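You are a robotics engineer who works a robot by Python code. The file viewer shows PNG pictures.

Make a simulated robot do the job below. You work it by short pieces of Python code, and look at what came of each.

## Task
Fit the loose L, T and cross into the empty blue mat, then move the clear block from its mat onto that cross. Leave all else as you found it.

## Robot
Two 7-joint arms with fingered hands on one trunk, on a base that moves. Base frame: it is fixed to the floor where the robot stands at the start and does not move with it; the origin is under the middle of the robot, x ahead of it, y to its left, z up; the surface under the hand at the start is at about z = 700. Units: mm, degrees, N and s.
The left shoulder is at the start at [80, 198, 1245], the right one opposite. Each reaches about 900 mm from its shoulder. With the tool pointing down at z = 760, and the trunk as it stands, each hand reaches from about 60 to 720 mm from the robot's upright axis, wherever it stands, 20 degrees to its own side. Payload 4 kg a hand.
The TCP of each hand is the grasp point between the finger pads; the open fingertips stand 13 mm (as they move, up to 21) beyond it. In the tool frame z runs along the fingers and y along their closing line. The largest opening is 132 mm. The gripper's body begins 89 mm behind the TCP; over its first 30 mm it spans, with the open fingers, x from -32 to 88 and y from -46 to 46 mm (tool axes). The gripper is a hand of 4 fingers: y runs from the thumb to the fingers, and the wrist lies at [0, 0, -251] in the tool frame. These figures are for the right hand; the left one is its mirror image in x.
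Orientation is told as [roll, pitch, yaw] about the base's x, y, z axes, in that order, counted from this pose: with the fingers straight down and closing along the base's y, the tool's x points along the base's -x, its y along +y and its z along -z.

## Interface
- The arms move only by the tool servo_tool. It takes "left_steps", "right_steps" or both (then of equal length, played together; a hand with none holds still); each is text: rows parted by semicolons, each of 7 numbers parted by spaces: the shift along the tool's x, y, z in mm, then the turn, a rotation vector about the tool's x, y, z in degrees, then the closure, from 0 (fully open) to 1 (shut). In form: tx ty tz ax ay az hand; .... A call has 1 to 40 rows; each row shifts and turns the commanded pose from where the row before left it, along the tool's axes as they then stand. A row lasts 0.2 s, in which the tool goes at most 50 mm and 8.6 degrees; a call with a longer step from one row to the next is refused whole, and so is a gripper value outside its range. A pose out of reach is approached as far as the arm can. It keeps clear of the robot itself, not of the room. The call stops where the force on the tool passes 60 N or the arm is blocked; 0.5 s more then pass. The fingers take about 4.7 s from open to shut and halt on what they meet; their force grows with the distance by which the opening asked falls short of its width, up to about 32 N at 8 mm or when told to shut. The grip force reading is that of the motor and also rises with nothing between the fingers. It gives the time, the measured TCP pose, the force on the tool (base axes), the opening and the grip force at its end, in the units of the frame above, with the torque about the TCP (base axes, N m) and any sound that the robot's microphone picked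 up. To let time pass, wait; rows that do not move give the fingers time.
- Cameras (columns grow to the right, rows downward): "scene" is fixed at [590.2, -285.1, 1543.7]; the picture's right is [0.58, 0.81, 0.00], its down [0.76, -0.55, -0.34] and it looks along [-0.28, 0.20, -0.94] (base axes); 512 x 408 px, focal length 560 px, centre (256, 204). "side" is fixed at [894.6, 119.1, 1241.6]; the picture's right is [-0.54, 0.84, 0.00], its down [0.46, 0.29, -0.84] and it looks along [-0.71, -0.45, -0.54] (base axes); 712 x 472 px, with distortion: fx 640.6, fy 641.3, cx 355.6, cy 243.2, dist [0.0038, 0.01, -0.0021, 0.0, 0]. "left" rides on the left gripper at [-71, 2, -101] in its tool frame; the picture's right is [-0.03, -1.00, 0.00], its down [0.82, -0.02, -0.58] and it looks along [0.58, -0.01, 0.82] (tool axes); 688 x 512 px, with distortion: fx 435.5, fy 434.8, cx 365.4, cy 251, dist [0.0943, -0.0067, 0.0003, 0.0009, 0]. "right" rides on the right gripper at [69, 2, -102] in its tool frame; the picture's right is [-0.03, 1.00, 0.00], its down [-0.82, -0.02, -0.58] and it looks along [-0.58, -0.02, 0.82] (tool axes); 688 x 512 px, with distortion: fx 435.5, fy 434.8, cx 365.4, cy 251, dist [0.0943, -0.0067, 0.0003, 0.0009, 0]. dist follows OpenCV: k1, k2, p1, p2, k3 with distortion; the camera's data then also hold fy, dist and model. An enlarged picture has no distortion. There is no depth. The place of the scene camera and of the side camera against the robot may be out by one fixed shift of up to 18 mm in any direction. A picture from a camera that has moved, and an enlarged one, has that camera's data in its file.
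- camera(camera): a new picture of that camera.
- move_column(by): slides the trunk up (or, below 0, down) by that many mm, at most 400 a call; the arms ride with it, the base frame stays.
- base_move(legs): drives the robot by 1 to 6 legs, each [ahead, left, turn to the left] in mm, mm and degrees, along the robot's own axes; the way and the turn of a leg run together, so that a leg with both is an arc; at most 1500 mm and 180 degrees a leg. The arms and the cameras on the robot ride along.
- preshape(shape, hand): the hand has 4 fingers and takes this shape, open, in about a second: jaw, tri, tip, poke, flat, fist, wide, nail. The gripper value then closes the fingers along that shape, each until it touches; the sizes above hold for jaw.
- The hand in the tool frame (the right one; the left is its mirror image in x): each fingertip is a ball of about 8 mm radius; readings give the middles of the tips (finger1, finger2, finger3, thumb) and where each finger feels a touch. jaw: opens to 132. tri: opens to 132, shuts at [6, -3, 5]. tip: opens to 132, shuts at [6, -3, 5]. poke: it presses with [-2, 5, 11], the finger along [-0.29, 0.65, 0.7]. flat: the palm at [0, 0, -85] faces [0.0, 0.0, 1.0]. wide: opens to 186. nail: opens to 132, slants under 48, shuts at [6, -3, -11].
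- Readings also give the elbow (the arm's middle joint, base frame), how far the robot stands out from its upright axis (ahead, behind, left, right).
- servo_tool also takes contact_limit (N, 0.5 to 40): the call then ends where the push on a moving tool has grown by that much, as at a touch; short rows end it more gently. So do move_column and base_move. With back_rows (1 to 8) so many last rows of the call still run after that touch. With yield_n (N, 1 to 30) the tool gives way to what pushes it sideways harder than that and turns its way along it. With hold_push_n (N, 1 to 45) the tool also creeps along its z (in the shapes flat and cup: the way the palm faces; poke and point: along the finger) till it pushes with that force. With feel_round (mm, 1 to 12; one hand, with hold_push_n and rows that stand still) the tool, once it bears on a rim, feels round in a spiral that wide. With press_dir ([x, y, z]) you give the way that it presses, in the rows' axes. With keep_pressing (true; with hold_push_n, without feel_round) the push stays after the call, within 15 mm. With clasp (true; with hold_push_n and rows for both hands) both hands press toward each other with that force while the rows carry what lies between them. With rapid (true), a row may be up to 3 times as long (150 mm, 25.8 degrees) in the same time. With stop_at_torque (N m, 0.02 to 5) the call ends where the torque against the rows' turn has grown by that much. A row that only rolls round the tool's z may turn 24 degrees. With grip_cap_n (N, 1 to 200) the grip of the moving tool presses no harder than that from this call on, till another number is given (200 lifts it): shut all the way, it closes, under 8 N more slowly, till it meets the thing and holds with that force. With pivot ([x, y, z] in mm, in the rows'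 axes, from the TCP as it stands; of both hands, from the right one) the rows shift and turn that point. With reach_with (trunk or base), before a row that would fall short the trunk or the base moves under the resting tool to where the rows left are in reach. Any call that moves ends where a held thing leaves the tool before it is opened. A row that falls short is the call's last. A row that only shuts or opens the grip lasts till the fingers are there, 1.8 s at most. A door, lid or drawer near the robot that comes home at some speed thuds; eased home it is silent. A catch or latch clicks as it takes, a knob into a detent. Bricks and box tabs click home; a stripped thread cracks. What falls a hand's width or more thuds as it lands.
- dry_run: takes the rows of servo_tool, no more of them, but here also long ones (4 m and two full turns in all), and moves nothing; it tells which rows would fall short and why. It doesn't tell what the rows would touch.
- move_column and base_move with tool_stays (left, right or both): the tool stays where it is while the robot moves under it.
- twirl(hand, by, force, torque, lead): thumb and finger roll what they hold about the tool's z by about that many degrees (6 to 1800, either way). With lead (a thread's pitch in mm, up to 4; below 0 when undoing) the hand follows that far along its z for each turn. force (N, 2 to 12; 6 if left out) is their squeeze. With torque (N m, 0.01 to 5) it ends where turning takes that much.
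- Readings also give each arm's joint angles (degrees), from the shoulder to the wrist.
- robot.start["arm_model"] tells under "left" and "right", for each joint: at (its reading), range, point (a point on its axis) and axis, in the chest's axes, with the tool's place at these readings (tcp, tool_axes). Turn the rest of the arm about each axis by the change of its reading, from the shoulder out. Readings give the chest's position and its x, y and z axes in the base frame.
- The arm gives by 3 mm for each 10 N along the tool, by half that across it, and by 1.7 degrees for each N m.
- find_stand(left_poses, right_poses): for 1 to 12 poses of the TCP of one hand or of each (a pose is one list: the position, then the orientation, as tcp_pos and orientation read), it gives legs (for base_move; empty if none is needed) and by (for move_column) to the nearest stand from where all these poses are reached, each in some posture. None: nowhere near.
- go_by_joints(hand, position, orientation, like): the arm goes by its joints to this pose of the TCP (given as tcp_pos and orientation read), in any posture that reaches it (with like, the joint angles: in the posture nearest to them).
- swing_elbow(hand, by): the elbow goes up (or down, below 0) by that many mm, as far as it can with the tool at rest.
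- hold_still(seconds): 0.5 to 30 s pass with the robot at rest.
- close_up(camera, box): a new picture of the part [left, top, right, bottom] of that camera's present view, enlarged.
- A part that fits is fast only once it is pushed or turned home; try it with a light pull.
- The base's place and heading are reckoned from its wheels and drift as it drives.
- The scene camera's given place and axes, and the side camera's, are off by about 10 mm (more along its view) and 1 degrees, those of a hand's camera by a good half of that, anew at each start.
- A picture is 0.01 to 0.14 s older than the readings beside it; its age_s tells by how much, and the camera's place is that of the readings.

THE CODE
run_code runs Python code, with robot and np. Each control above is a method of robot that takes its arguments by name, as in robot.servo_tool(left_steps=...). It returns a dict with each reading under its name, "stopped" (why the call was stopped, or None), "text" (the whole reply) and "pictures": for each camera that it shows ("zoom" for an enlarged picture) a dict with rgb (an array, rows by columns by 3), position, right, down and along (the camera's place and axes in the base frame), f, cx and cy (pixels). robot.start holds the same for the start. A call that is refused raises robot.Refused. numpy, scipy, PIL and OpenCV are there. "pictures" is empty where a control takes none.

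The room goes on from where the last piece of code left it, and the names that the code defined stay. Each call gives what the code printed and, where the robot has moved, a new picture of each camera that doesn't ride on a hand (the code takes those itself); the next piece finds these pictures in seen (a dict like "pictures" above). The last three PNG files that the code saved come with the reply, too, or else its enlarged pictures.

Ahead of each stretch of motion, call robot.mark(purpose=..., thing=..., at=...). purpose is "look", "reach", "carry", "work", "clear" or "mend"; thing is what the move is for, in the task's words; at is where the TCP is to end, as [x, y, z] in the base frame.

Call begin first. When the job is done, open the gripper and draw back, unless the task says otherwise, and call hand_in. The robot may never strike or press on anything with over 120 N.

Request:
begin()

```text
The code runs in /workdir/runs/start0.
t: 0.0
left_tcp_pos: [528.9, 28.6, 962.5]
left_orientation: [0.0, 0.0, 0.0]
left_ft_force: [-0.3, -1.0, -0.6]
left_wrist_torque: [-0.02, -0.03, -0.01]
left_finger_gap: 132.0
left_gripper_force: 0.1
left_shape: jaw
left_fingertips: [[-17.7, 74.1, 5.4], [17.4, 73.8, 5.3], [17.8, -74.5, 4.7], [-18.0, -74.0, 5.1]]
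left_joint angles: [-20.7, 7.2, 79.3, 31.5, 106.3, 163.4, -143.0]
left_elbow: [259.9, 130.1, 1106.2]
right_tcp_pos: [416.6, -419.5, 922.9]
right_orientation: [0.1, 0.0, 0.0]
right_ft_force: [-0.2, 0.2, -0.4]
right_wrist_torque: [-0.02, 0.0, 0.02]
right_finger_gap: 132.1
right_gripper_force: 0.0
right_shape: jaw
right_fingertips: [[18.3, 73.9, 4.6], [-17.8, 73.6, 5.4], [-18.0, -74.6, 4.9], [17.5, -73.9, 4.9]]
right_joint angles: [33.4, -19.4, 89.5, 48.0, 105.9, 163.9, -17.6]
right_elbow: [175.3, -258.9, 1063.3]
trunk travel left (down, up): [-655.0, 185.0]
robot x, y, heading: [1.2, 0.6, 0.2]
stands out: [624.0, 275.0, 284.0, 502.0]
chest position: [2.6, -1.3, 1245.5]
chest axes: [[1.0, 0.0, -0.0022], [0.0, 1.0, 0.001], [0.0022, -0.001, 1.0]]
at 0 s; pictures: scene, side
```

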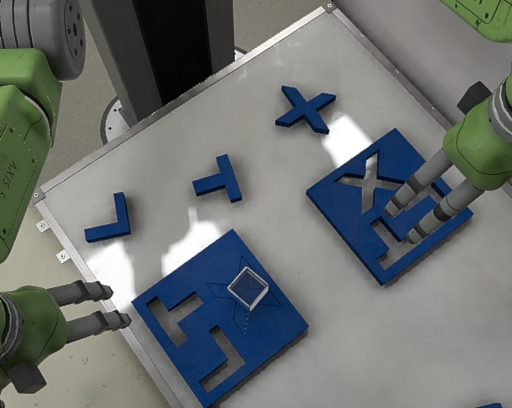

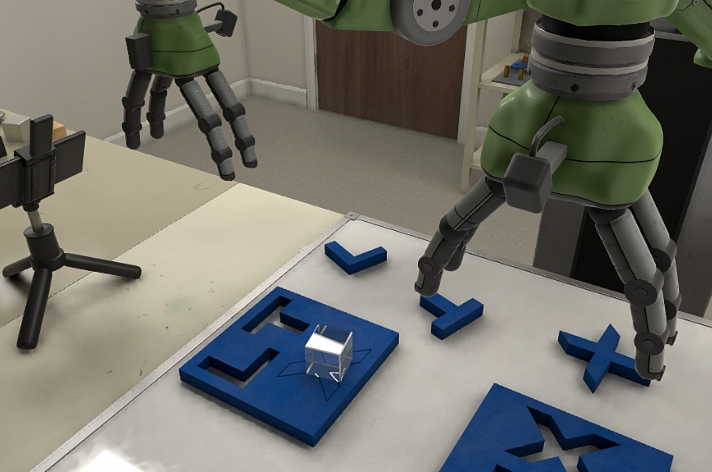

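```python
from PIL import Image
import cv2, json
print(robot.start.keys())
for k,v in robot.start['pictures'].items():
    print(k,{a:b for a,b in v.items() if a!='rgb'})
print(robot.start['arm_model'])
def save(p,n,s=1):
    im=Image.fromarray(p['rgb'] if isinstance(p,dict) else p)
    if s!=1: im=im.resize((int(im.width*s),int(im.height*s)),Image.LANCZOS)
    im.save(n)
L0=robot.camera(camera='left')['pictures']['left']; R0=robot.camera(camera='right')['pictures']['right']
print({a:b for a,b in L0.items() if a!='rgb'})
save(L0,'l.png',1.5); save(R0,'r.png',1.5); save(robot.start['pictures']['scene'],'s.png',2.5)
```

```text
dict_keys(['stopped', 'text', 't', 'left_tcp_pos', 'left_orientation', 'left_ft_force', 'left_wrist_torque', 'left_finger_gap', 'left_gripper_force', 'left_shape', 'left_fingertips', 'left_joint angles', 'left_elbow', 'right_tcp_pos', 'right_orientation', 'right_ft_force', 'right_wrist_torque', 'right_finger_gap', 'right_gripper_force', 'right_shape', 'right_fingertips', 'right_joint angles', 'right_elbow', 'trunk travel left (down, up)', 'robot x, y, heading', 'stands out', 'chest position', 'chest axes', 'pictures', 'arm_model'])
scene {'position': array([ 590.2, -285.1, 1543.7]), 'right': array([0.5847, 0.8112, 0.    ]), 'down': array([ 0.7616, -0.5489, -0.3446]), 'along': array([-0.2795,  0.2015, -0.9388]), 'f': 560.5, 'cx': 256.0, 'cy': 204.0, 'age_s': 0.101}
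right {'position': array([ 348.4, -417.1, 1024.8]), 'right': array([2.630e-02, 9.997e-01, 2.000e-04]), 'down': array([ 0.8162, -0.0215,  0.5773]), 'along': array([ 0.5772, -0.015 , -0.8165]), 'f': 435.5, 'cx': 365.4, 'cy': 251.0, 'fy': 434.8, 'dist': array([ 0.0943, -0.0067,  0.0003,  0.0009,  0.    ]), 'model': 'radial', 'age_s': 0.04}
left {'position': array([ 599.3,   30.4, 1064.5]), 'right': array([ 0.0243, -0.9997,  0.0013]), 'down': array([-0.8159, -0.0191,  0.5778]), 'along': array([-0.5777, -0.0151, -0.8162]), 'f': 435.5, 'cx': 365.4, 'cy': 251.0, 'fy': 434.8, 'dist': array([ 0.0943, -0.0067,  0.0003,  0.0009,  0.    ]), 'model': 'radial', 'age_s': 0.034}
side {'position': array([ 894.6,  119.1, 1241.6]), 'right': array([-0.5383,  0.8428,  0.    ]), 'down': array([ 0.4559,  0.2912, -0.841 ]), 'along': array([-0.7088, -0.4527, -0.541 ]), 'f': 640.6, 'cx': 355.6, 'cy': 243.2, 'fy': 641.3, 'dist': array([ 0.0038,  0.01  , -0.0021,  0.    ,  0.    ]), 'model': 'radial', 'age_s': 0.065}
{'left': {'at': [-20.7, 7.22, 79.33, 31.48, 106.3, 163.37, -142.98], 'range': [[-107.0, 107.0], [-66.0, 124.0], [-26.0, 95.0], [2.0, 147.0], [-164.0, 164.0], [-164.0, 164.0], [-172.0, 172.0]], 'point': [[77.1, 198.9, 100.2], [77.3, 198.8, 0.1], [97.4, 191.1, -166.4], [256.2, 131.1, -140.2], [352.7, 94.7, -125.9], [523.8, 30.1, -27.9], [524.0, 29.9, -97.9]], 'axis': [[-0.0022, 0.001, 1.0], [-0.3535, -0.9354, 0.0002], [-0.3535, -0.9354, 0.0002], [-0.3535, -0.9354, 0.0002], [-0.8247, 0.3116, -0.472], [-0.6935, 0.522, 0.4966], [-0.0037, 0.0019, 1.0]], 'slides': [False, False, False, False, False, False, False], 'tcp': [524.7, 29.6, -279.3], 'tool_axes': [[-1.0, -0.0003, -0.0037], [-0.0003, 1.0, -0.0019], [0.0037, -0.0019, -1.0]]}, 'right': {'at': [33.41, -19.42, 89.53, 48.03, 105.86, 163.9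, -17.57], 'range': [[-107.0, 107.0], [-66.0, 124.0], [-26.0, 95.0], [2.0, 147.0], [-164.0, 164.0], [-164.0, 164.0], [-172.0, 172.0]], 'point': [[77.1, -196.2, 100.6], [77.3, -196.3, 0.5], [31.0, -165.7, -158.0], [173.2, -259.4, -180.9], [259.2, -316.2, -166.4], [411.7, -416.8, -68.1], [412.0, -416.9, -138.1]], 'axis': [[0.0022, -0.001, -1.0], [-0.5506, -0.8348, -0.0003], [-0.5506, -0.8348, -0.0003], [-0.5506, -0.8348, -0.0003], [0.7351, -0.485, 0.4737], [0.8275, -0.2621, -0.4966], [0.004, -0.001, -1.0]], 'slides': [False, False, False, False, False, False, False], 'tcp': [412.7, -417.0, -319.4], 'tool_axes': [[-1.0, 0.0003, -0.004], [0.0003, 1.0, -0.001], [0.004, -0.001, -1.0]]}}
{'position': array([ 599.3,   30.4, 1064.5]), 'right': array([ 0.0243, -0.9997,  0.0013]), 'down': array([-0.8159, -0.0191,  0.5778]), 'along': array([-0.5777, -0.0151, -0.8162]), 'f': 435.5, 'cx': 365.4, 'cy': 251.0, 'fy': 434.8, 'dist': array([ 0.0943, -0.0067,  0.0003,  0.0009,  0.    ]), 'model': 'radial', 'age_s': 0.034}
at 0 s; pictures: l.png, r.png, s.png
```

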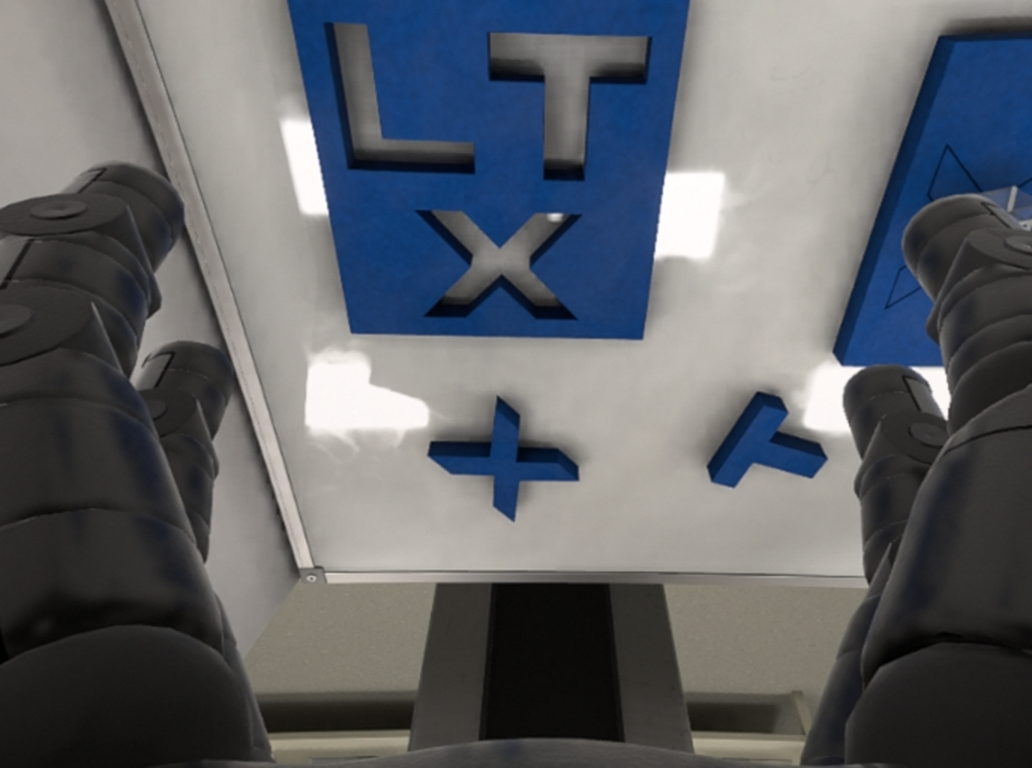

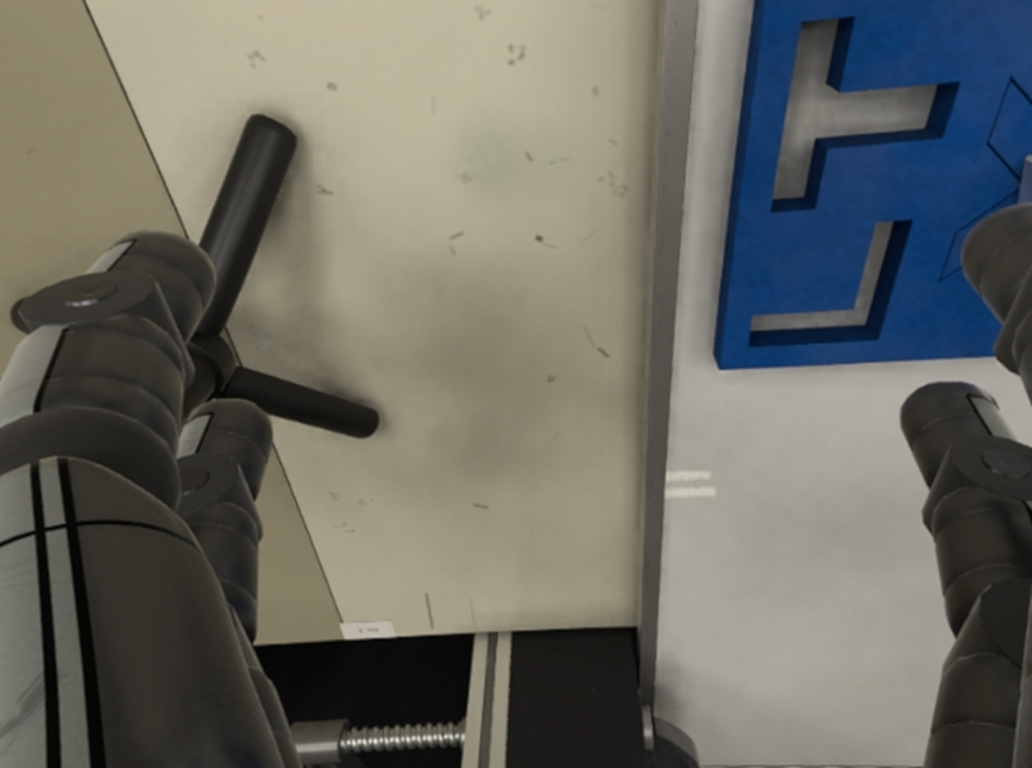

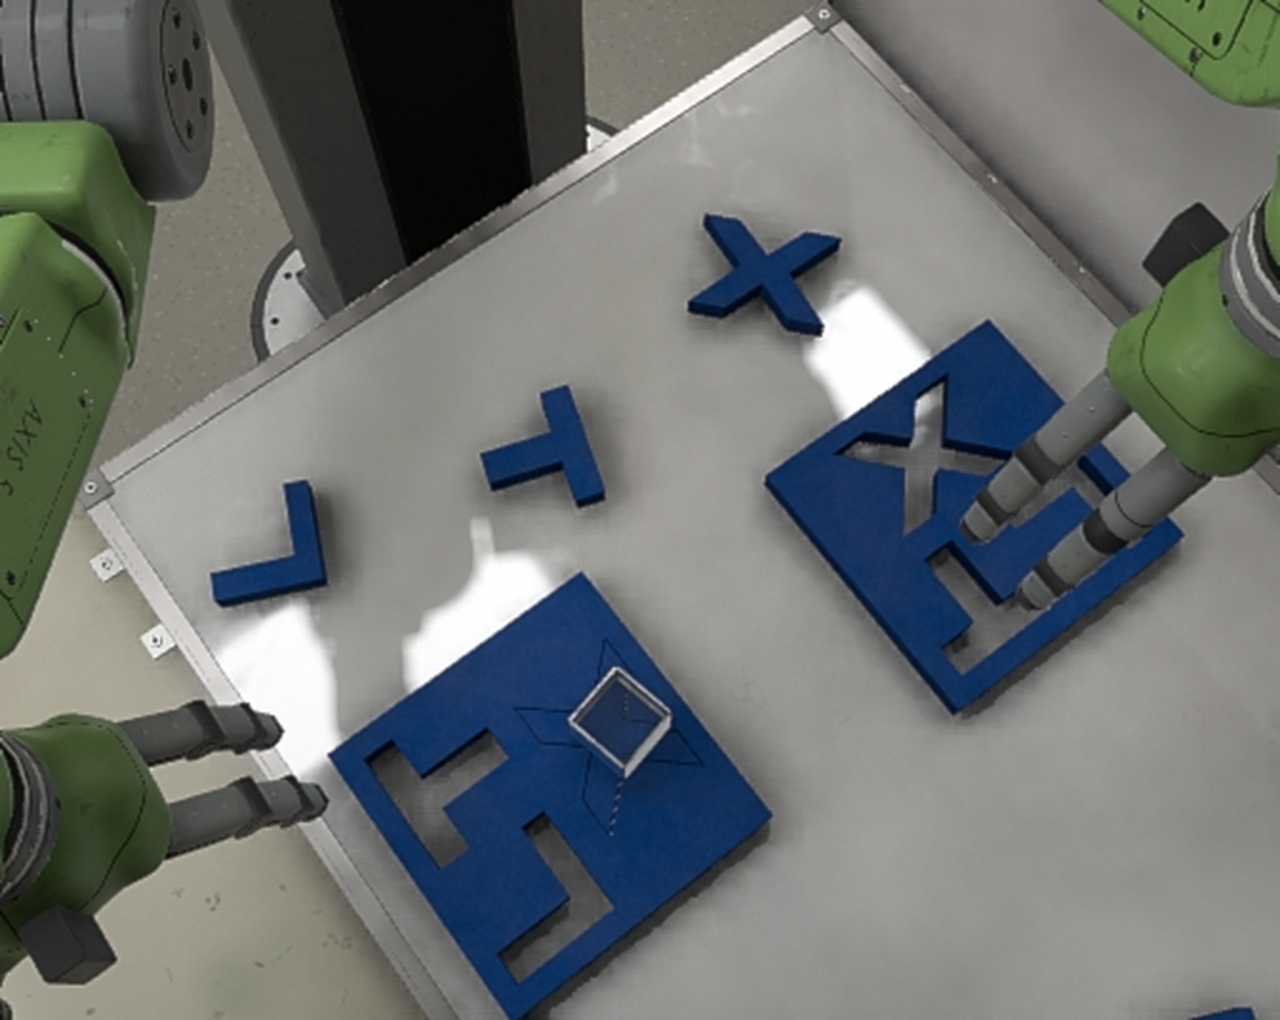

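```python
def zoom(cam,box,name=None):
    p=robot.close_up(camera=cam,box=box)['pictures']['zoom']
    if name: save(p,name)
    return p
zL=zoom('scene',[65,175,155,255],'a.png')
zT=zoom('scene',[175,140,265,220],'b.png')
zX=zoom('scene',[260,70,350,150],'c.png')
for z in (zL,zT,zX): print(z['rgb'].shape,{a:b for a,b in z.items() if a!='rgb'})
```

```text
(408, 512, 3) {'position': array([ 590.2, -285.1, 1543.7]), 'right': array([0.5847, 0.8112, 0.    ]), 'down': array([ 0.7616, -0.5489, -0.3446]), 'along': array([-0.2795,  0.2015, -0.9388]), 'f': 2858.5, 'cx': 1000.6, 'cy': 147.9, 'age_s': 0.101}
(408, 512, 3) {'position': array([ 590.2, -285.1, 1543.7]), 'right': array([0.5847, 0.8112, 0.    ]), 'down': array([ 0.7616, -0.5489, -0.3446]), 'along': array([-0.2795,  0.2015, -0.9388]), 'f': 2858.5, 'cx': 439.6, 'cy': 326.4, 'age_s': 0.101}
(408, 512, 3) {'position': array([ 590.2, -285.1, 1543.7]), 'right': array([0.5847, 0.8112, 0.    ]), 'down': array([ 0.7616, -0.5489, -0.3446]), 'along': array([-0.2795,  0.2015, -0.9388]), 'f': 2858.5, 'cx': 6.1, 'cy': 683.4, 'age_s': 0.101}
at 0 s; pictures: a.png, b.png, c.png
```

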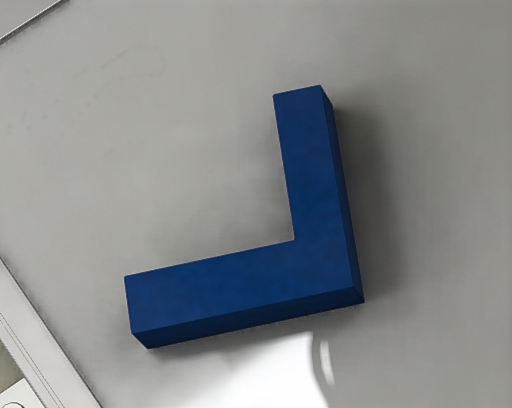

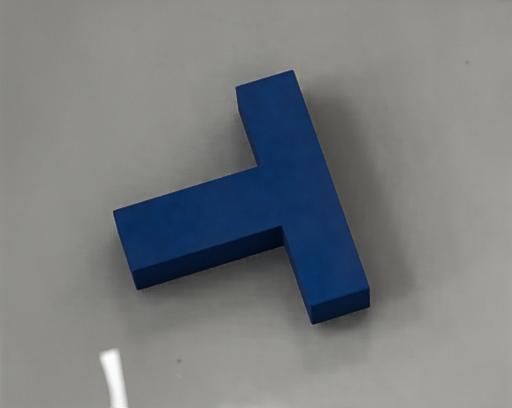

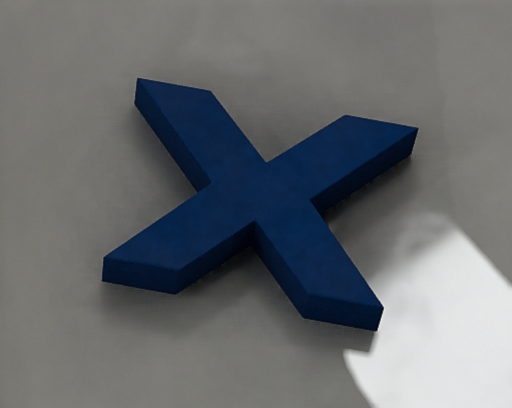

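```python
zM=zoom('scene',[295,115,485,295],'a.png')
zB=zoom('scene',[195,245,295,345],'b.png')
zB2=zoom('side',[265,300,385,410],'c.png')
save(zM,'a.png',2);save(zB,'b.png',2);save(zB2,'c.png',1.5)
```

```text
at 0 s; pictures: a.png, b.png, c.png
```

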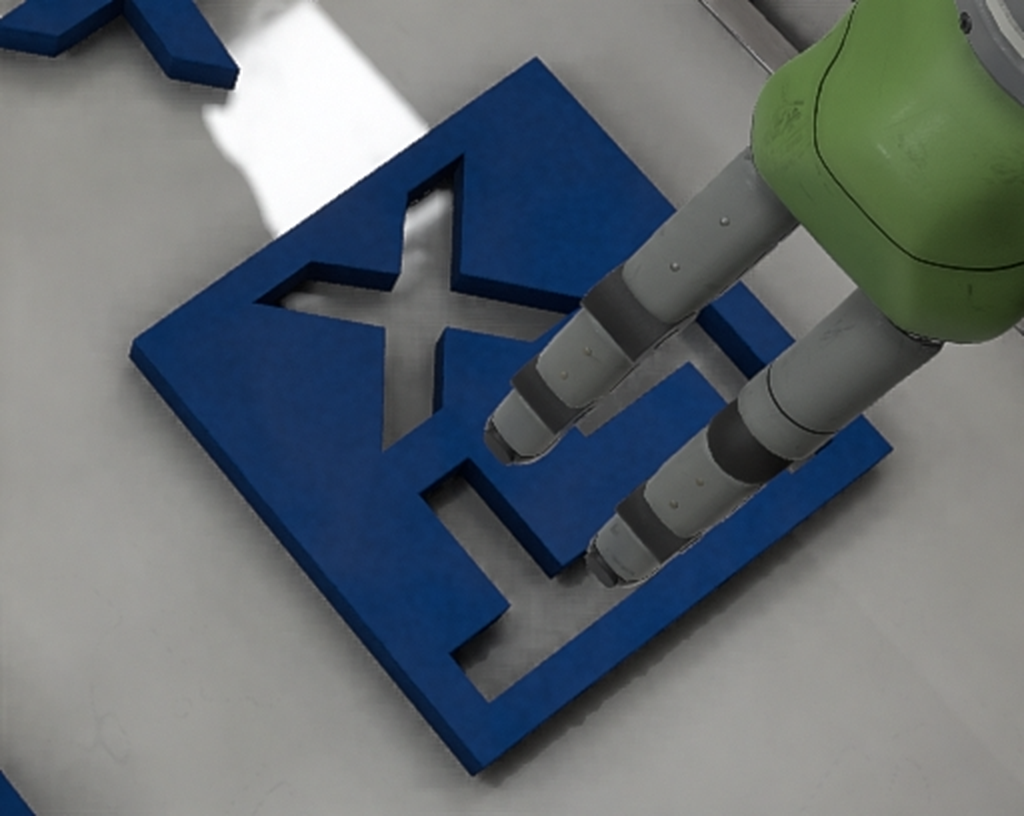

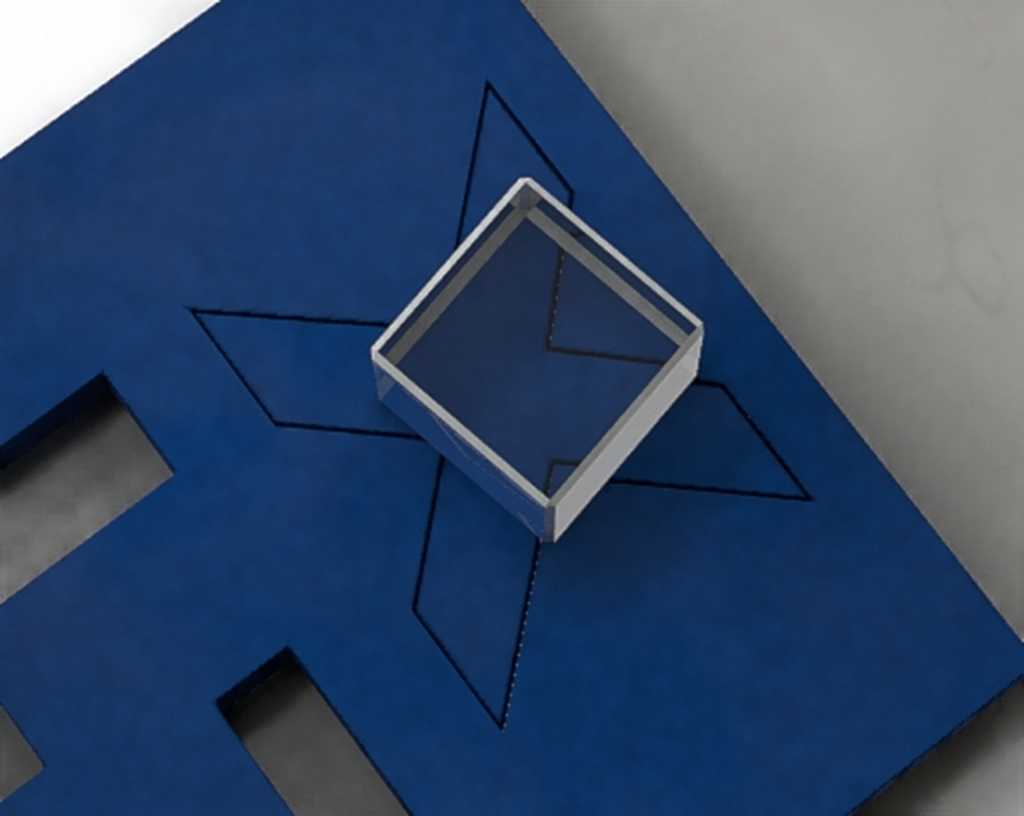

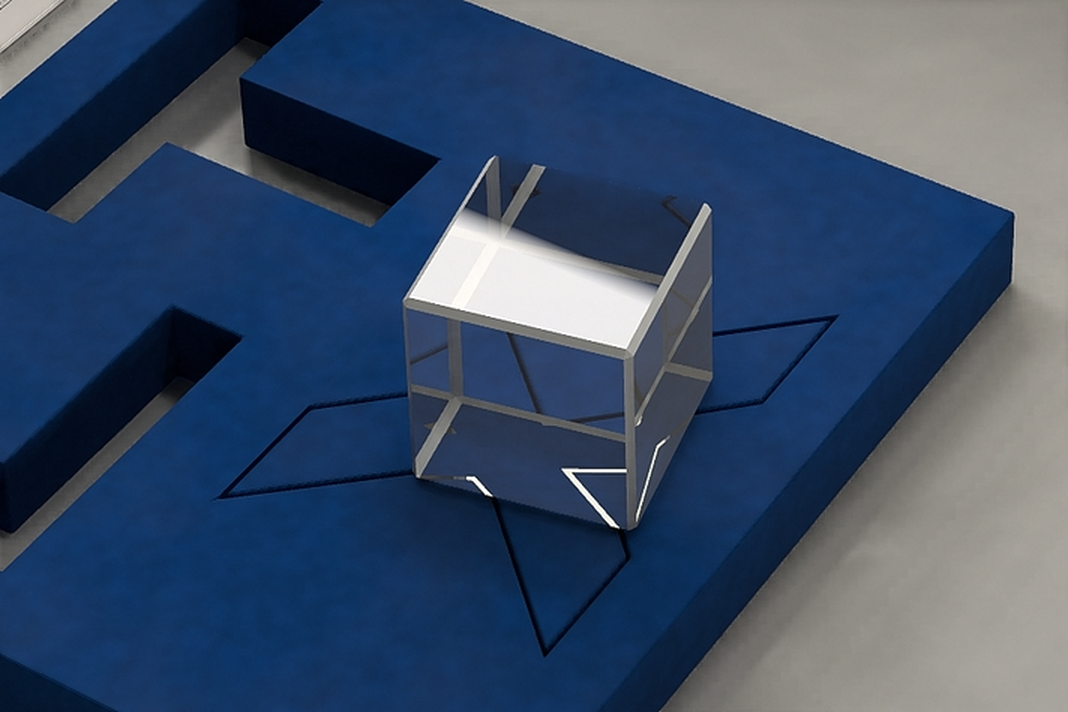

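```python
lM1=zoom('left',[190,0,340,130]);lM2=zoom('left',[310,0,470,130]);lM3=zoom('left',[220,110,450,245])
save(lM1,'a.png',1.5);save(lM2,'b.png',1.5);save(lM3,'c.png',1.5)
for z in (lM1,lM2,lM3): print(z['rgb'].shape,{a:b for a,b in z.items() if a!='rgb'})
```

```text
(510, 688, 3) {'position': array([ 599.3,   30.4, 1064.5]), 'right': array([ 0.0243, -0.9997,  0.0013]), 'down': array([-0.8159, -0.0191,  0.5778]), 'along': array([-0.5777, -0.0151, -0.8162]), 'f': 1767.3, 'cx': 743.2, 'cy': 991.7, 'age_s': 0.034}
(510, 688, 3) {'position': array([ 599.3,   30.4, 1064.5]), 'right': array([ 0.0243, -0.9997,  0.0013]), 'down': array([-0.8159, -0.0191,  0.5778]), 'along': array([-0.5777, -0.0151, -0.8162]), 'f': 1781.0, 'cx': 245.2, 'cy': 999.1, 'age_s': 0.034}
(510, 688, 3) {'position': array([ 599.3,   30.4, 1064.5]), 'right': array([ 0.0243, -0.9997,  0.0013]), 'down': array([-0.8159, -0.0191,  0.5778]), 'along': array([-0.5777, -0.0151, -0.8162]), 'f': 1312.5, 'cx': 434.0, 'cy': 474.4, 'age_s': 0.034}
at 0 s; pictures: a.png, b.png, c.png
```

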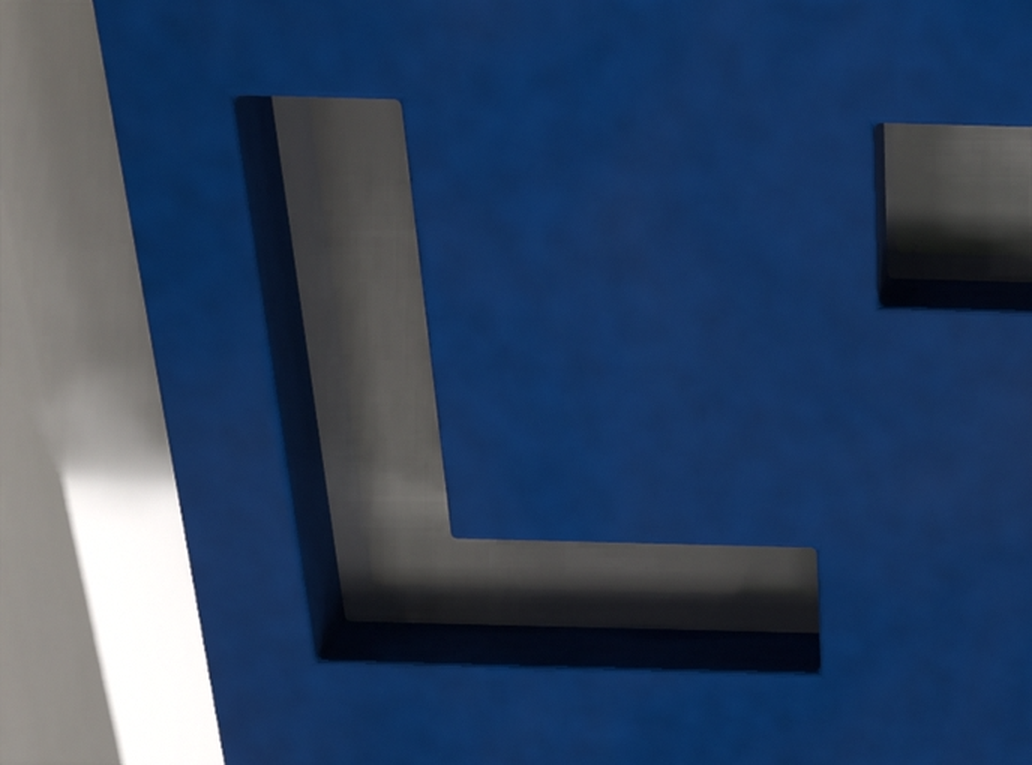

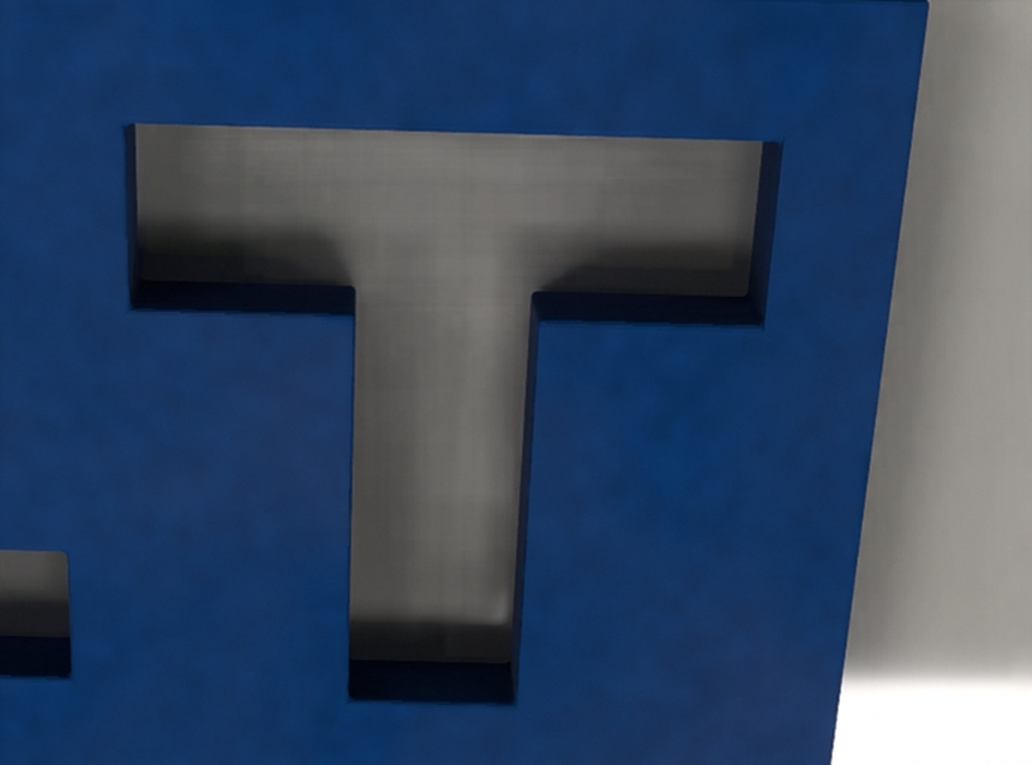

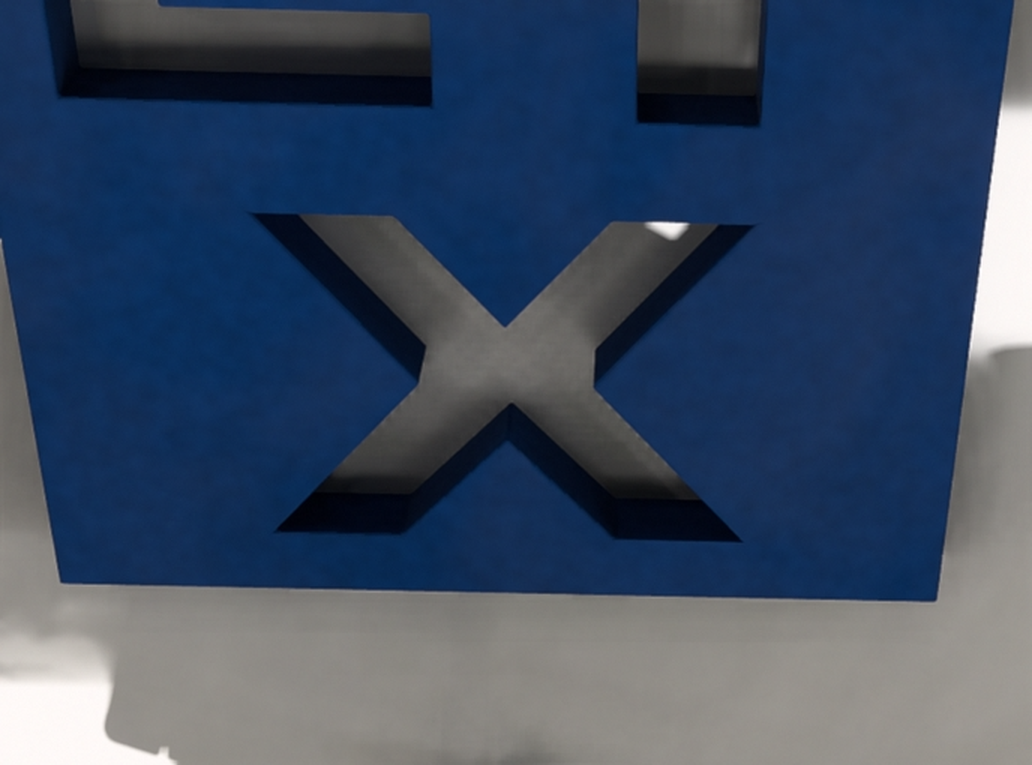

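```python
sL=zoom('side',[297,220,416,299]);sT=zoom('side',[392,275,511,354]);sX=zoom('side',[545,315,670,398])
save(sL,'a.png',1.5);save(sT,'b.png',1.5);save(sX,'c.png',1.5)
for z in (sL,sT,sX): print(z['rgb'].shape,{a:b for a,b in z.items() if a in('f','cx','cy')})
```

```text
(475, 712, 3) {'f': 3829.2, 'cx': 350.5, 'cy': 139.8}
(475, 712, 3) {'f': 3829.2, 'cx': -217.5, 'cy': -189.0}
(475, 712, 3) {'f': 3658.1, 'cx': -1081.6, 'cy': -410.2}
at 0 s; pictures: a.png, b.png, c.png
```

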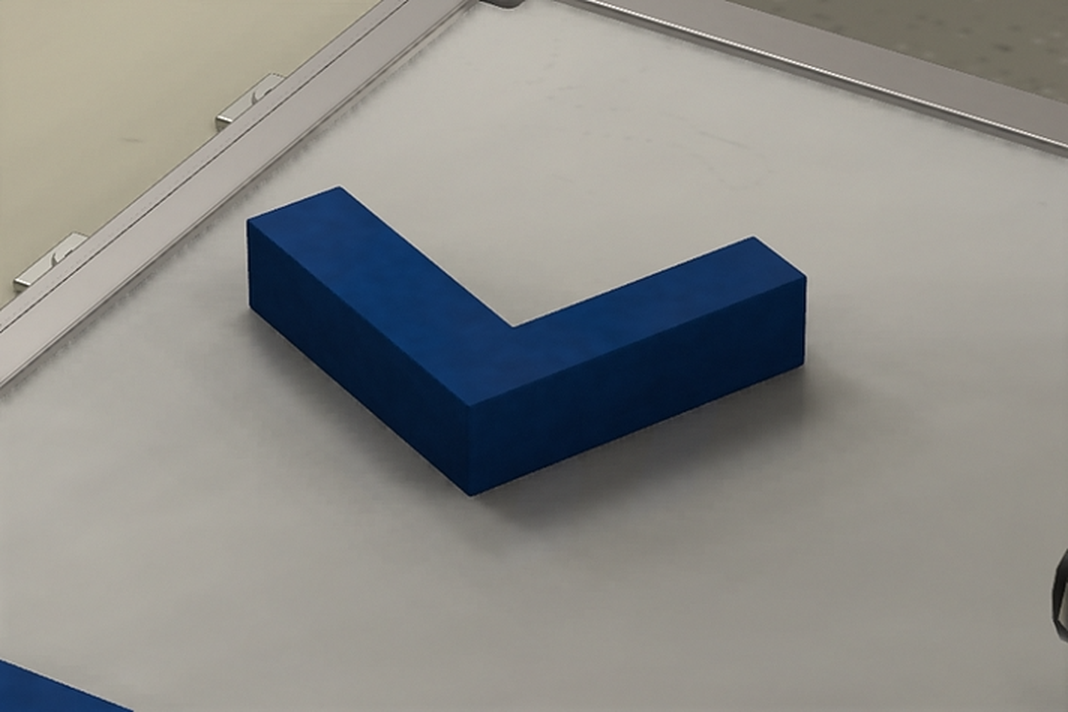

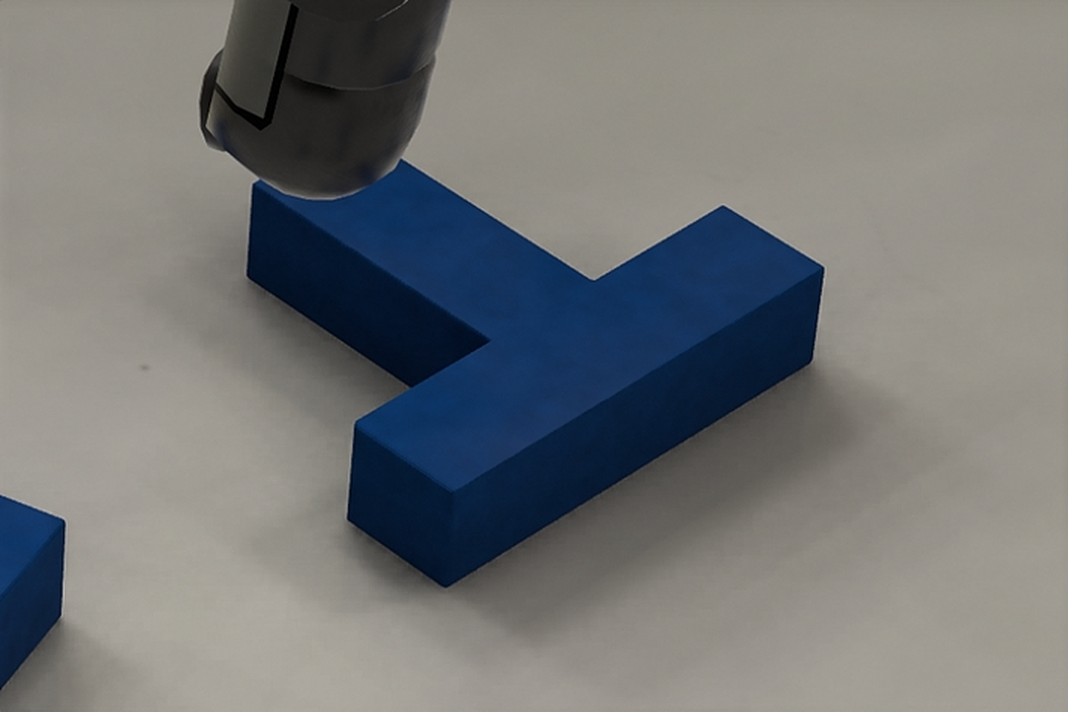

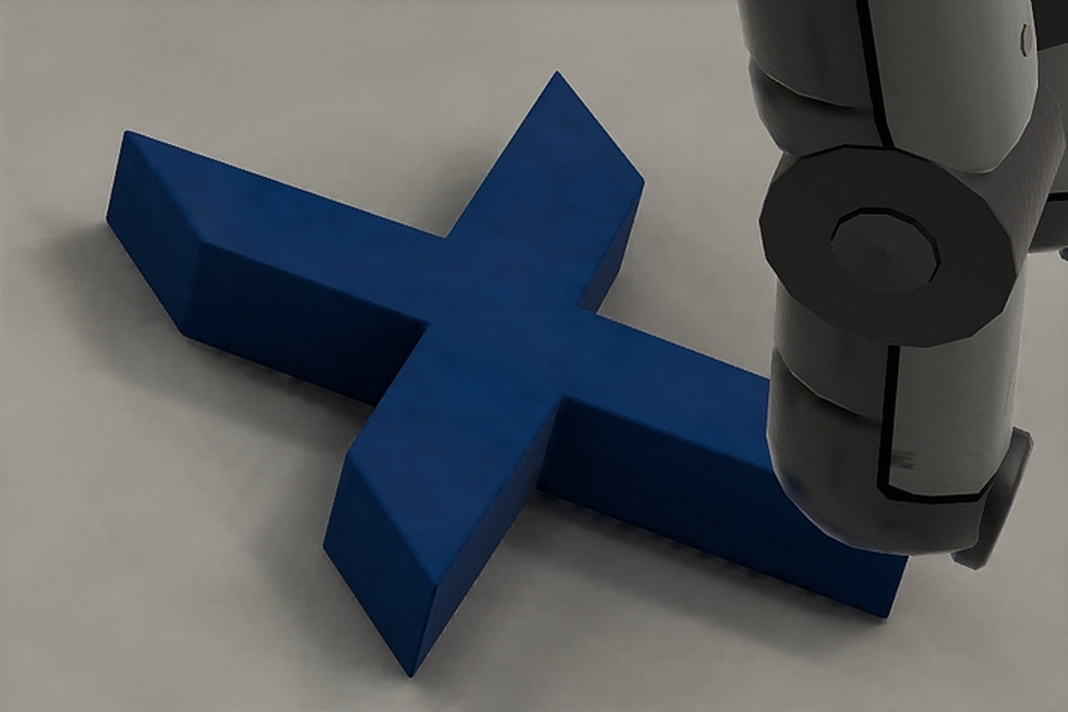

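```python
lX=zoom('left',[270,255,400,355]);lT=zoom('left',[450,248,570,338]);sM=zoom('side',[430,370,690,472])
save(lX,'a.png',1.5);save(lT,'b.png',1.5);save(sM,'c.png',1.5)
for z in (lX,lT,sM): print(z['rgb'].shape,{a:b for a,b in z.items() if a in('f','cx','cy')})
```

```text
(510, 688, 3) {'f': 2227.3, 'cx': 498.6, 'cy': -20.3}
(510, 688, 3) {'f': 2482.1, 'cx': -466.5, 'cy': 16.9}
(475, 712, 3) {'f': 1757.5, 'cx': -204.4, 'cy': -190.7}
at 0 s; pictures: a.png, b.png, c.png
```

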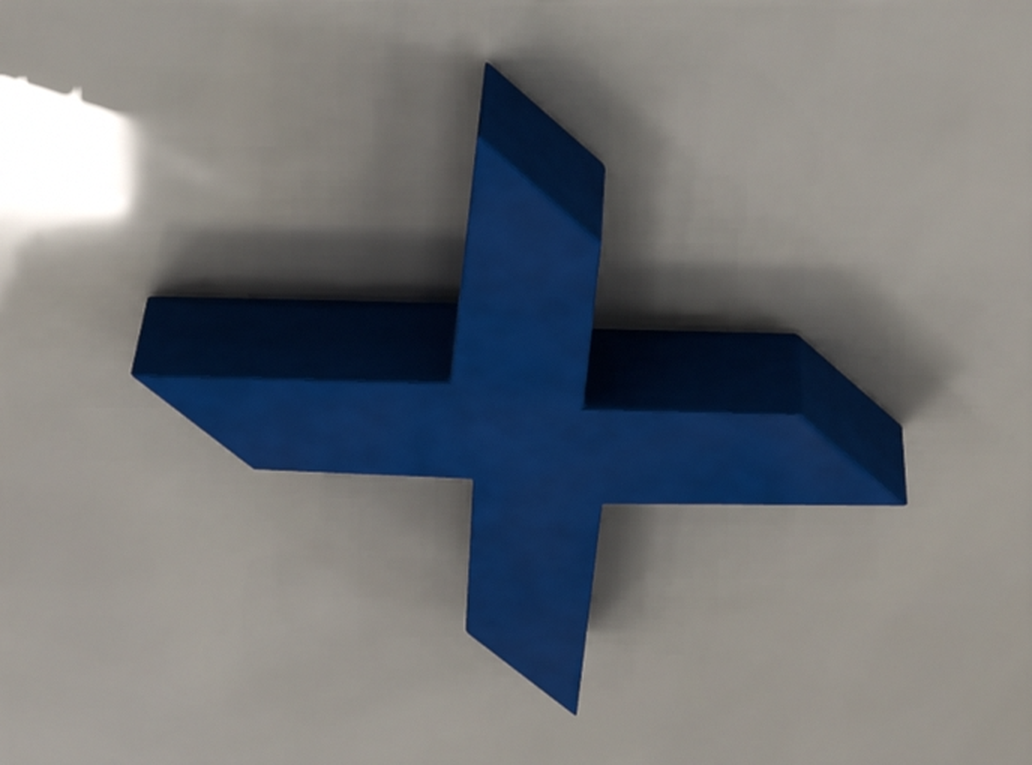

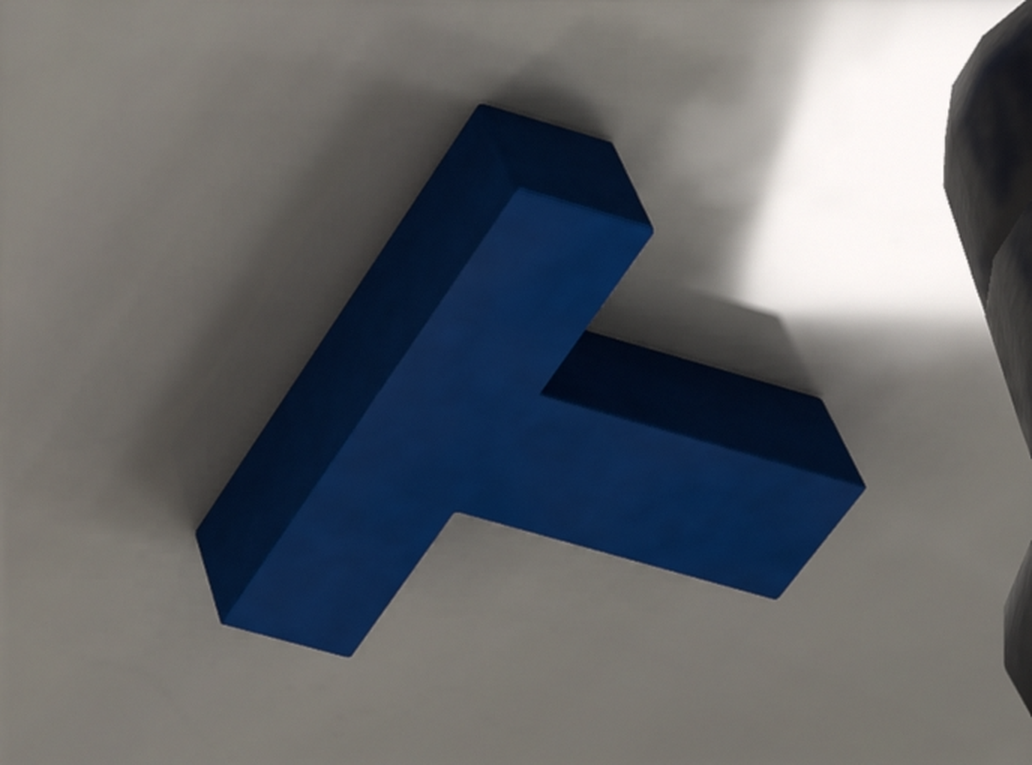

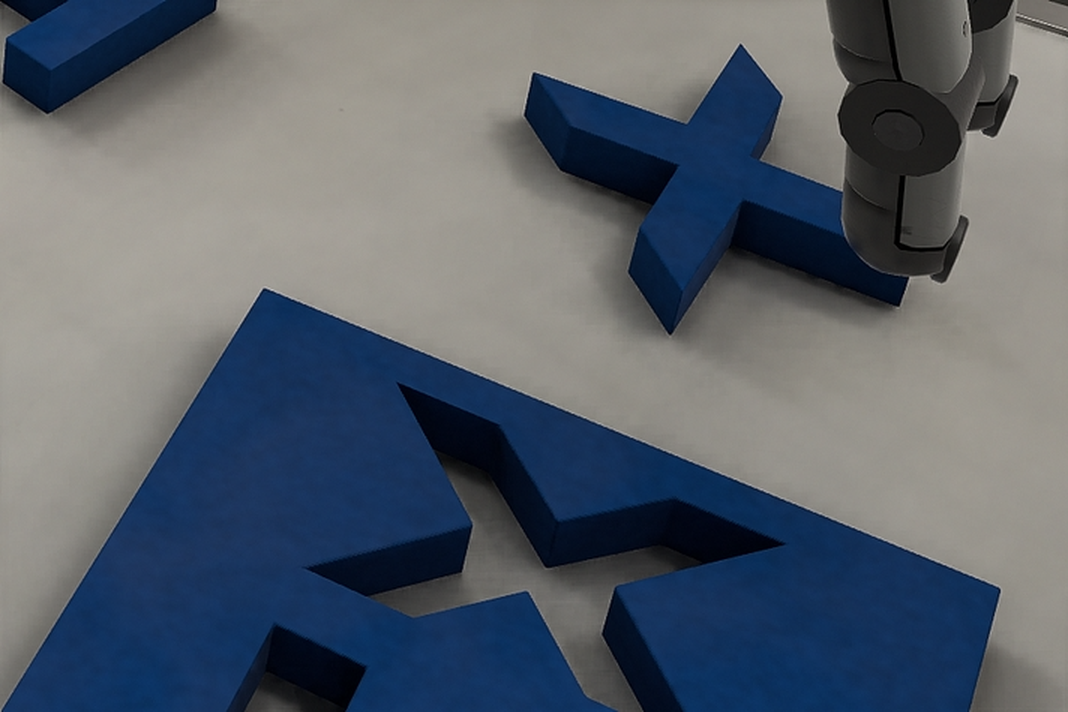

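```python
from scipy.optimize import least_squares
from scipy.spatial.transform import Rotation as Rot
np.set_printoptions(precision=2,suppress=True,linewidth=160)
obs=[]
def add(cam,p,s,d):
    for k,(u,v) in d.items(): obs.append((cam,p,k,np.array([u/s,v/s])))
add('scene',zL,1,dict(L0=(352,286),L1=(321,85),L2=(273,95),L3=(294,239),L4=(124,276),L5=(131,333),L0b=(364,302),L5b=(147,349),L1b=(332,103)))
add('side',sL,1.5,dict(L0=(471,405),L1=(807,276),L2=(753,236),L3=(513,327),L4=(341,186),L5=(247,220),L0b=(471,496),L1b=(804,364),L5b=(250,307)))
add('scene',zT,1,dict(T0=(294,70),T1=(236,87),T2=(258,167),T3=(113,210),T4=(133,270),T5=(283,226),T6=(309,306),T7=(369,287),T4b=(138,290),T6b=(312,324),T7b=(369,306)))
add('side',sT,1.5,dict(T0=(824,267),T1=(723,205),T2=(594,281),T4=(253,183),T5=(490,341),T6=(356,422),T7=(453,492),T0b=(812,362),T4b=(247,276),T6b=(347,519),T7b=(445,587)))
add('left',lT,1.5,dict(T7=(520,187),T6=(654,230),T5=(541,394),T4=(866,487),T3=(777,599),T2=(456,512),T1=(350,657),T0=(221,623),T7b=(481,103),T6b=(612,142),T4b=(821,398),T0b=(196,534)))
add('scene',zX,1,dict(X0=(137,78),X1=(210,91),X2=(266,163),X3=(345,115),X4=(419,127),X5=(311,200),X6=(383,307),X7=(307,294),X8=(254,220),X9=(178,270),X10=(103,257),X11=(210,183),X6b=(378,331),X7b=(304,318),X9b=(176,294),X10b=(102,281),X0b=(135,103),X4b=(412,153)))
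add('left',lX,1.5,dict(X0=(577,715),X1=(466,631),X2=(472,479),X3=(253,468),X4=(132,374),X5=(451,381),X6=(479,135),X7=(600,240),X8=(584,408),X9=(802,413),X10=(907,504),X11=(602,505),X6b=(487,62),X7b=(605,166),X4b=(149,297),X9b=(797,334),X10b=(902,427)))
add('side',sX,1.5,dict(X0=(557,70),X1=(645,181),X2=(578,306),X5=(563,395),X6=(435,586),X7=(348,453),X8=(430,323),X9=(203,241),X10=(126,130),X11=(445,238),X6b=(412,679),X7b=(323,546),X9b=(184,334),X10b=(106,218),X4b=(887,619)))
add('scene',zM,2,dict(M0=(133,341),M1=(536,57),M2=(893,449),M3=(476,764),S0=(254,302),S1=(311,262),S2=(400,274),S3=(408,194),S4=(464,153),S5=(460,273),S8=(446,328),S9=(441,408),S10=(383,452),S11=(385,327),U3=(468,457),U4=(419,494),U5=(510,606),U6=(451,654),U7=(490,703),U2=(560,570)))
add('left',lM3,1.5,dict(M0=(937,601),M1=(61,582),S0=(743,542),S1=(615,539),S2=(510,438),S3=(405,533),S4=(274,531),S5=(419,385),S6=(249,212),S7=(393,216),S8=(506,327),S9=(613,222),S10=(757,225),S11=(594,388)))
add('side',sM,1.5,dict(M0=(264,288),M1=(1000,589),S0=(397,382),S1=(500,425),S2=(557,521),S3=(675,498),S4=(786,544),S5=(617,587),S8=(527,591),S9=(413,617),S10=(303,568),S11=(472,524),U4=(274,624),U3=(367,666)))
add('left',lM2,1.5,dict(U0=(124,123),U1=(130,307),U2=(354,316),U3=(348,698),U4=(517,704),U5=(540,320),U6=(764,326),U7=(782,141)))
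add('left',lM1,1.5,dict(V0=(317,659),V1=(821,672),V2=(817,548),V3=(452,538),V4=(401,99),V5=(234,96)))
def camR(p):
    R=np.array([p['right'],p['down'],p['along']]).T
    U,_,Vt=np.linalg.svd(R); return U@Vt
def campose(p,c=None):
    R=camR(p); t=np.array(p['position'],float)
    if c is not None:
        t=t+R@c[:3]; R=R@Rot.from_rotvec(np.radians(c[3:6])).as_matrix()
    return R,t
def proj(p,X,c=None):
    R,t=campose(p,c); q=(np.atleast_2d(X)-t)@R
    x=q[:,0]/q[:,2]; y=q[:,1]/q[:,2]
    if 'dist' in p:
        k1,k2,p1,p2,k3=p['dist']; r2=x*x+y*y; d=1+k1*r2+k2*r2*r2
        x,y=x*d+2*p1*x*y+p2*(r2+2*x*x), y*d+p1*(r2+2*y*y)+2*p2*x*y
    return np.c_[x*p['f']+p['cx'],y*p.get('fy',p['f'])+p['cy']]
def ray(p,uv,c=None):
    R,t=campose(p,c)
    if 'dist' in p:
        K=np.array([[p['f'],0,p['cx']],[0,p['fy'],p['cy']],[0,0,1]])
        x,y=cv2.undistortPoints(np.array([[uv]],float),K,np.array(p['dist']))[0,0]
    else: x,y=(uv[0]-p['cx'])/p['f'],(uv[1]-p['cy'])/p['f']
    return t,R@np.array([x,y,1])
def back(p,uv,z,c=None):
    t,d=ray(p,uv,c); return t+d*(z-t[2])/d[2]
names=sorted({o[2].rstrip('b') for o in obs},key=lambda s:(s[0],int(s[1:])))
x0=[0]*18+[700,716]
for n in names:
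    o=[o for o in obs if o[2]==n][0]; x0+=list(back(o[1],o[3],716)[:2])
ci={'scene':0,'side':6,'left':12}
def res(x):
    r=[]
    for cam,p,k,uv in obs:
        i=names.index(k.rstrip('b')); X=[x[20+2*i],x[21+2*i],x[18] if k[-1]=='b' else x[19]]
        r+=list(proj(p,X,x[ci[cam]:ci[cam]+6])[0]-uv)
    r+=list(x[:18]/np.array([6,6,10,.6,.6,.6]*2+[3,3,4,.35,.35,.35]))
    return np.array(r)
s=least_squares(res,np.array(x0,float))
x=s.x; print(x[:18].reshape(3,6),x[18:20],np.sqrt(np.mean(s.fun**2)))
P={n:x[20+2*i:22+2*i] for i,n in enumerate(names)}
poly={k:np.array([P[n] for n in names if n[0]==k]) for k in 'LTXMSUV'}
for k,v in poly.items():
    e=np.roll(v,-1,0)-v
    print(k); print(np.c_[v,np.linalg.norm(e,axis=1),np.degrees(np.arctan2(e[:,1],e[:,0]))])
cal={k:x[i:i+6].copy() for k,i in ci.items()}
```

```text
[[-8.23 -1.03  9.71 -0.72  0.59  0.19]
 [-5.8   9.72 10.69  0.1  -0.03  0.12]
 [-2.29  1.5  -5.29 -0.1   0.23 -0.27]] [698.4  715.41] 0.5841459328813972
L
[[ 274.02 -295.1    65.69  156.65]
 [ 213.71 -269.06   14.67 -112.67]
 [ 208.05 -282.6    47.34  -23.58]
 [ 251.44 -301.53   51.02 -113.1 ]
 [ 231.42 -348.46   18.31  -23.41]
 [ 248.23 -355.74   65.9    66.96]]
T
[[ 256.49  -99.83   19.07 -107.62]
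 [ 250.72 -118.01   27.63  -18.5 ]
 [ 276.92 -126.78   47.42 -107.4 ]
 [ 262.74 -172.03   21.02  -17.34]
 [ 282.8  -178.29   47.56   72.14]
 [ 297.39 -133.02   27.63  -16.67]
 [ 323.86 -140.94   18.77   71.93]
 [ 329.68 -123.09   76.8   162.37]]
X
[[ 207.25   46.62   24.61   42.46]
 [ 225.41   63.23   31.75   -2.6 ]
 [ 257.13   61.79   31.82   87.74]
 [ 258.39   93.59   24.17   42.74]
 [ 276.14  109.99   45.38  -89.8 ]
 [ 276.3    64.61   44.72   -6.13]
 [ 320.76   59.83   24.47 -137.55]
 [ 302.71   43.32   31.32  175.82]
 [ 271.47   45.6    30.95  -89.99]
 [ 271.48   14.66   24.38 -137.26]
 [ 253.58   -1.89   44.59   91.39]
 [ 252.5    42.69   45.41  175.04]]
M
[[380.08 -35.37 185.08  90.22]
 [379.36 149.71 184.57   0.15]
 [563.93 150.18 185.82 -90.33]
 [562.85 -35.64 182.77 179.92]]
S
[[ 393.34    6.66   26.69   90.16]
 [ 393.26   33.35   31.24   43.7 ]
 [ 415.85   54.94   31.57  135.51]
 [ 393.32   77.06   26.75   90.61]
 [ 393.04  103.81   46.22  -42.16]
 [ 427.3    72.79   45.88   41.29]
 [ 461.77  103.06   26.87  -89.95]
 [ 461.79   76.19   30.1  -136.15]
 [ 440.09   55.34   29.74  -43.02]
 [ 461.83   35.05   26.98  -89.33]
 [ 462.14    8.07   45.73  139.07]
 [ 427.6    38.03   46.45 -137.53]]
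U
[[ 549.47   59.58   20.41 -179.2 ]
 [ 529.05   59.3    27.79  -90.37]
 [ 528.88   31.51   47.93 -179.45]
 [ 480.95   31.04   22.62  -90.  ]
 [ 480.95    8.43   48.12    0.14]
 [ 529.07    8.55   27.73  -89.58]
 [ 529.27  -19.18   20.65    0.59]
 [ 549.92  -18.97   78.56   90.33]]
V
[[ 482.53  135.52   67.48  -89.78]
 [ 482.79   68.04   16.35   -0.1 ]
 [ 499.15   68.02   47.6    90.17]
 [ 499.    115.62   51.29    0.25]
 [ 550.29  115.85   19.87   90.81]
 [ 550.01  135.72   67.47 -179.83]]
at 0 s; pictures: none, as the robot has not moved
```

```python
a=zoom('left',[0,200,330,512]);b=zoom('scene',[290,0,512,190]);c=zoom('side',[480,100,712,472])
save(a,'a.png',1.3);save(b,'b.png',1.6);save(c,'c.png',1.3)
print(back(robot.start['pictures']['scene'],(329,7),700,cal['scene']),back(robot.start['pictures']['scene'],(36,195),700,cal['scene']),back(robot.start['pictures']['scene'],(445,122),700,cal['scene']))
```

```text
[121.05 219.69 700.  ] [ 131.34 -382.5   700.  ] [416.46 231.74 700.  ]
at 0 s; pictures: a.png, b.png, c.png
```

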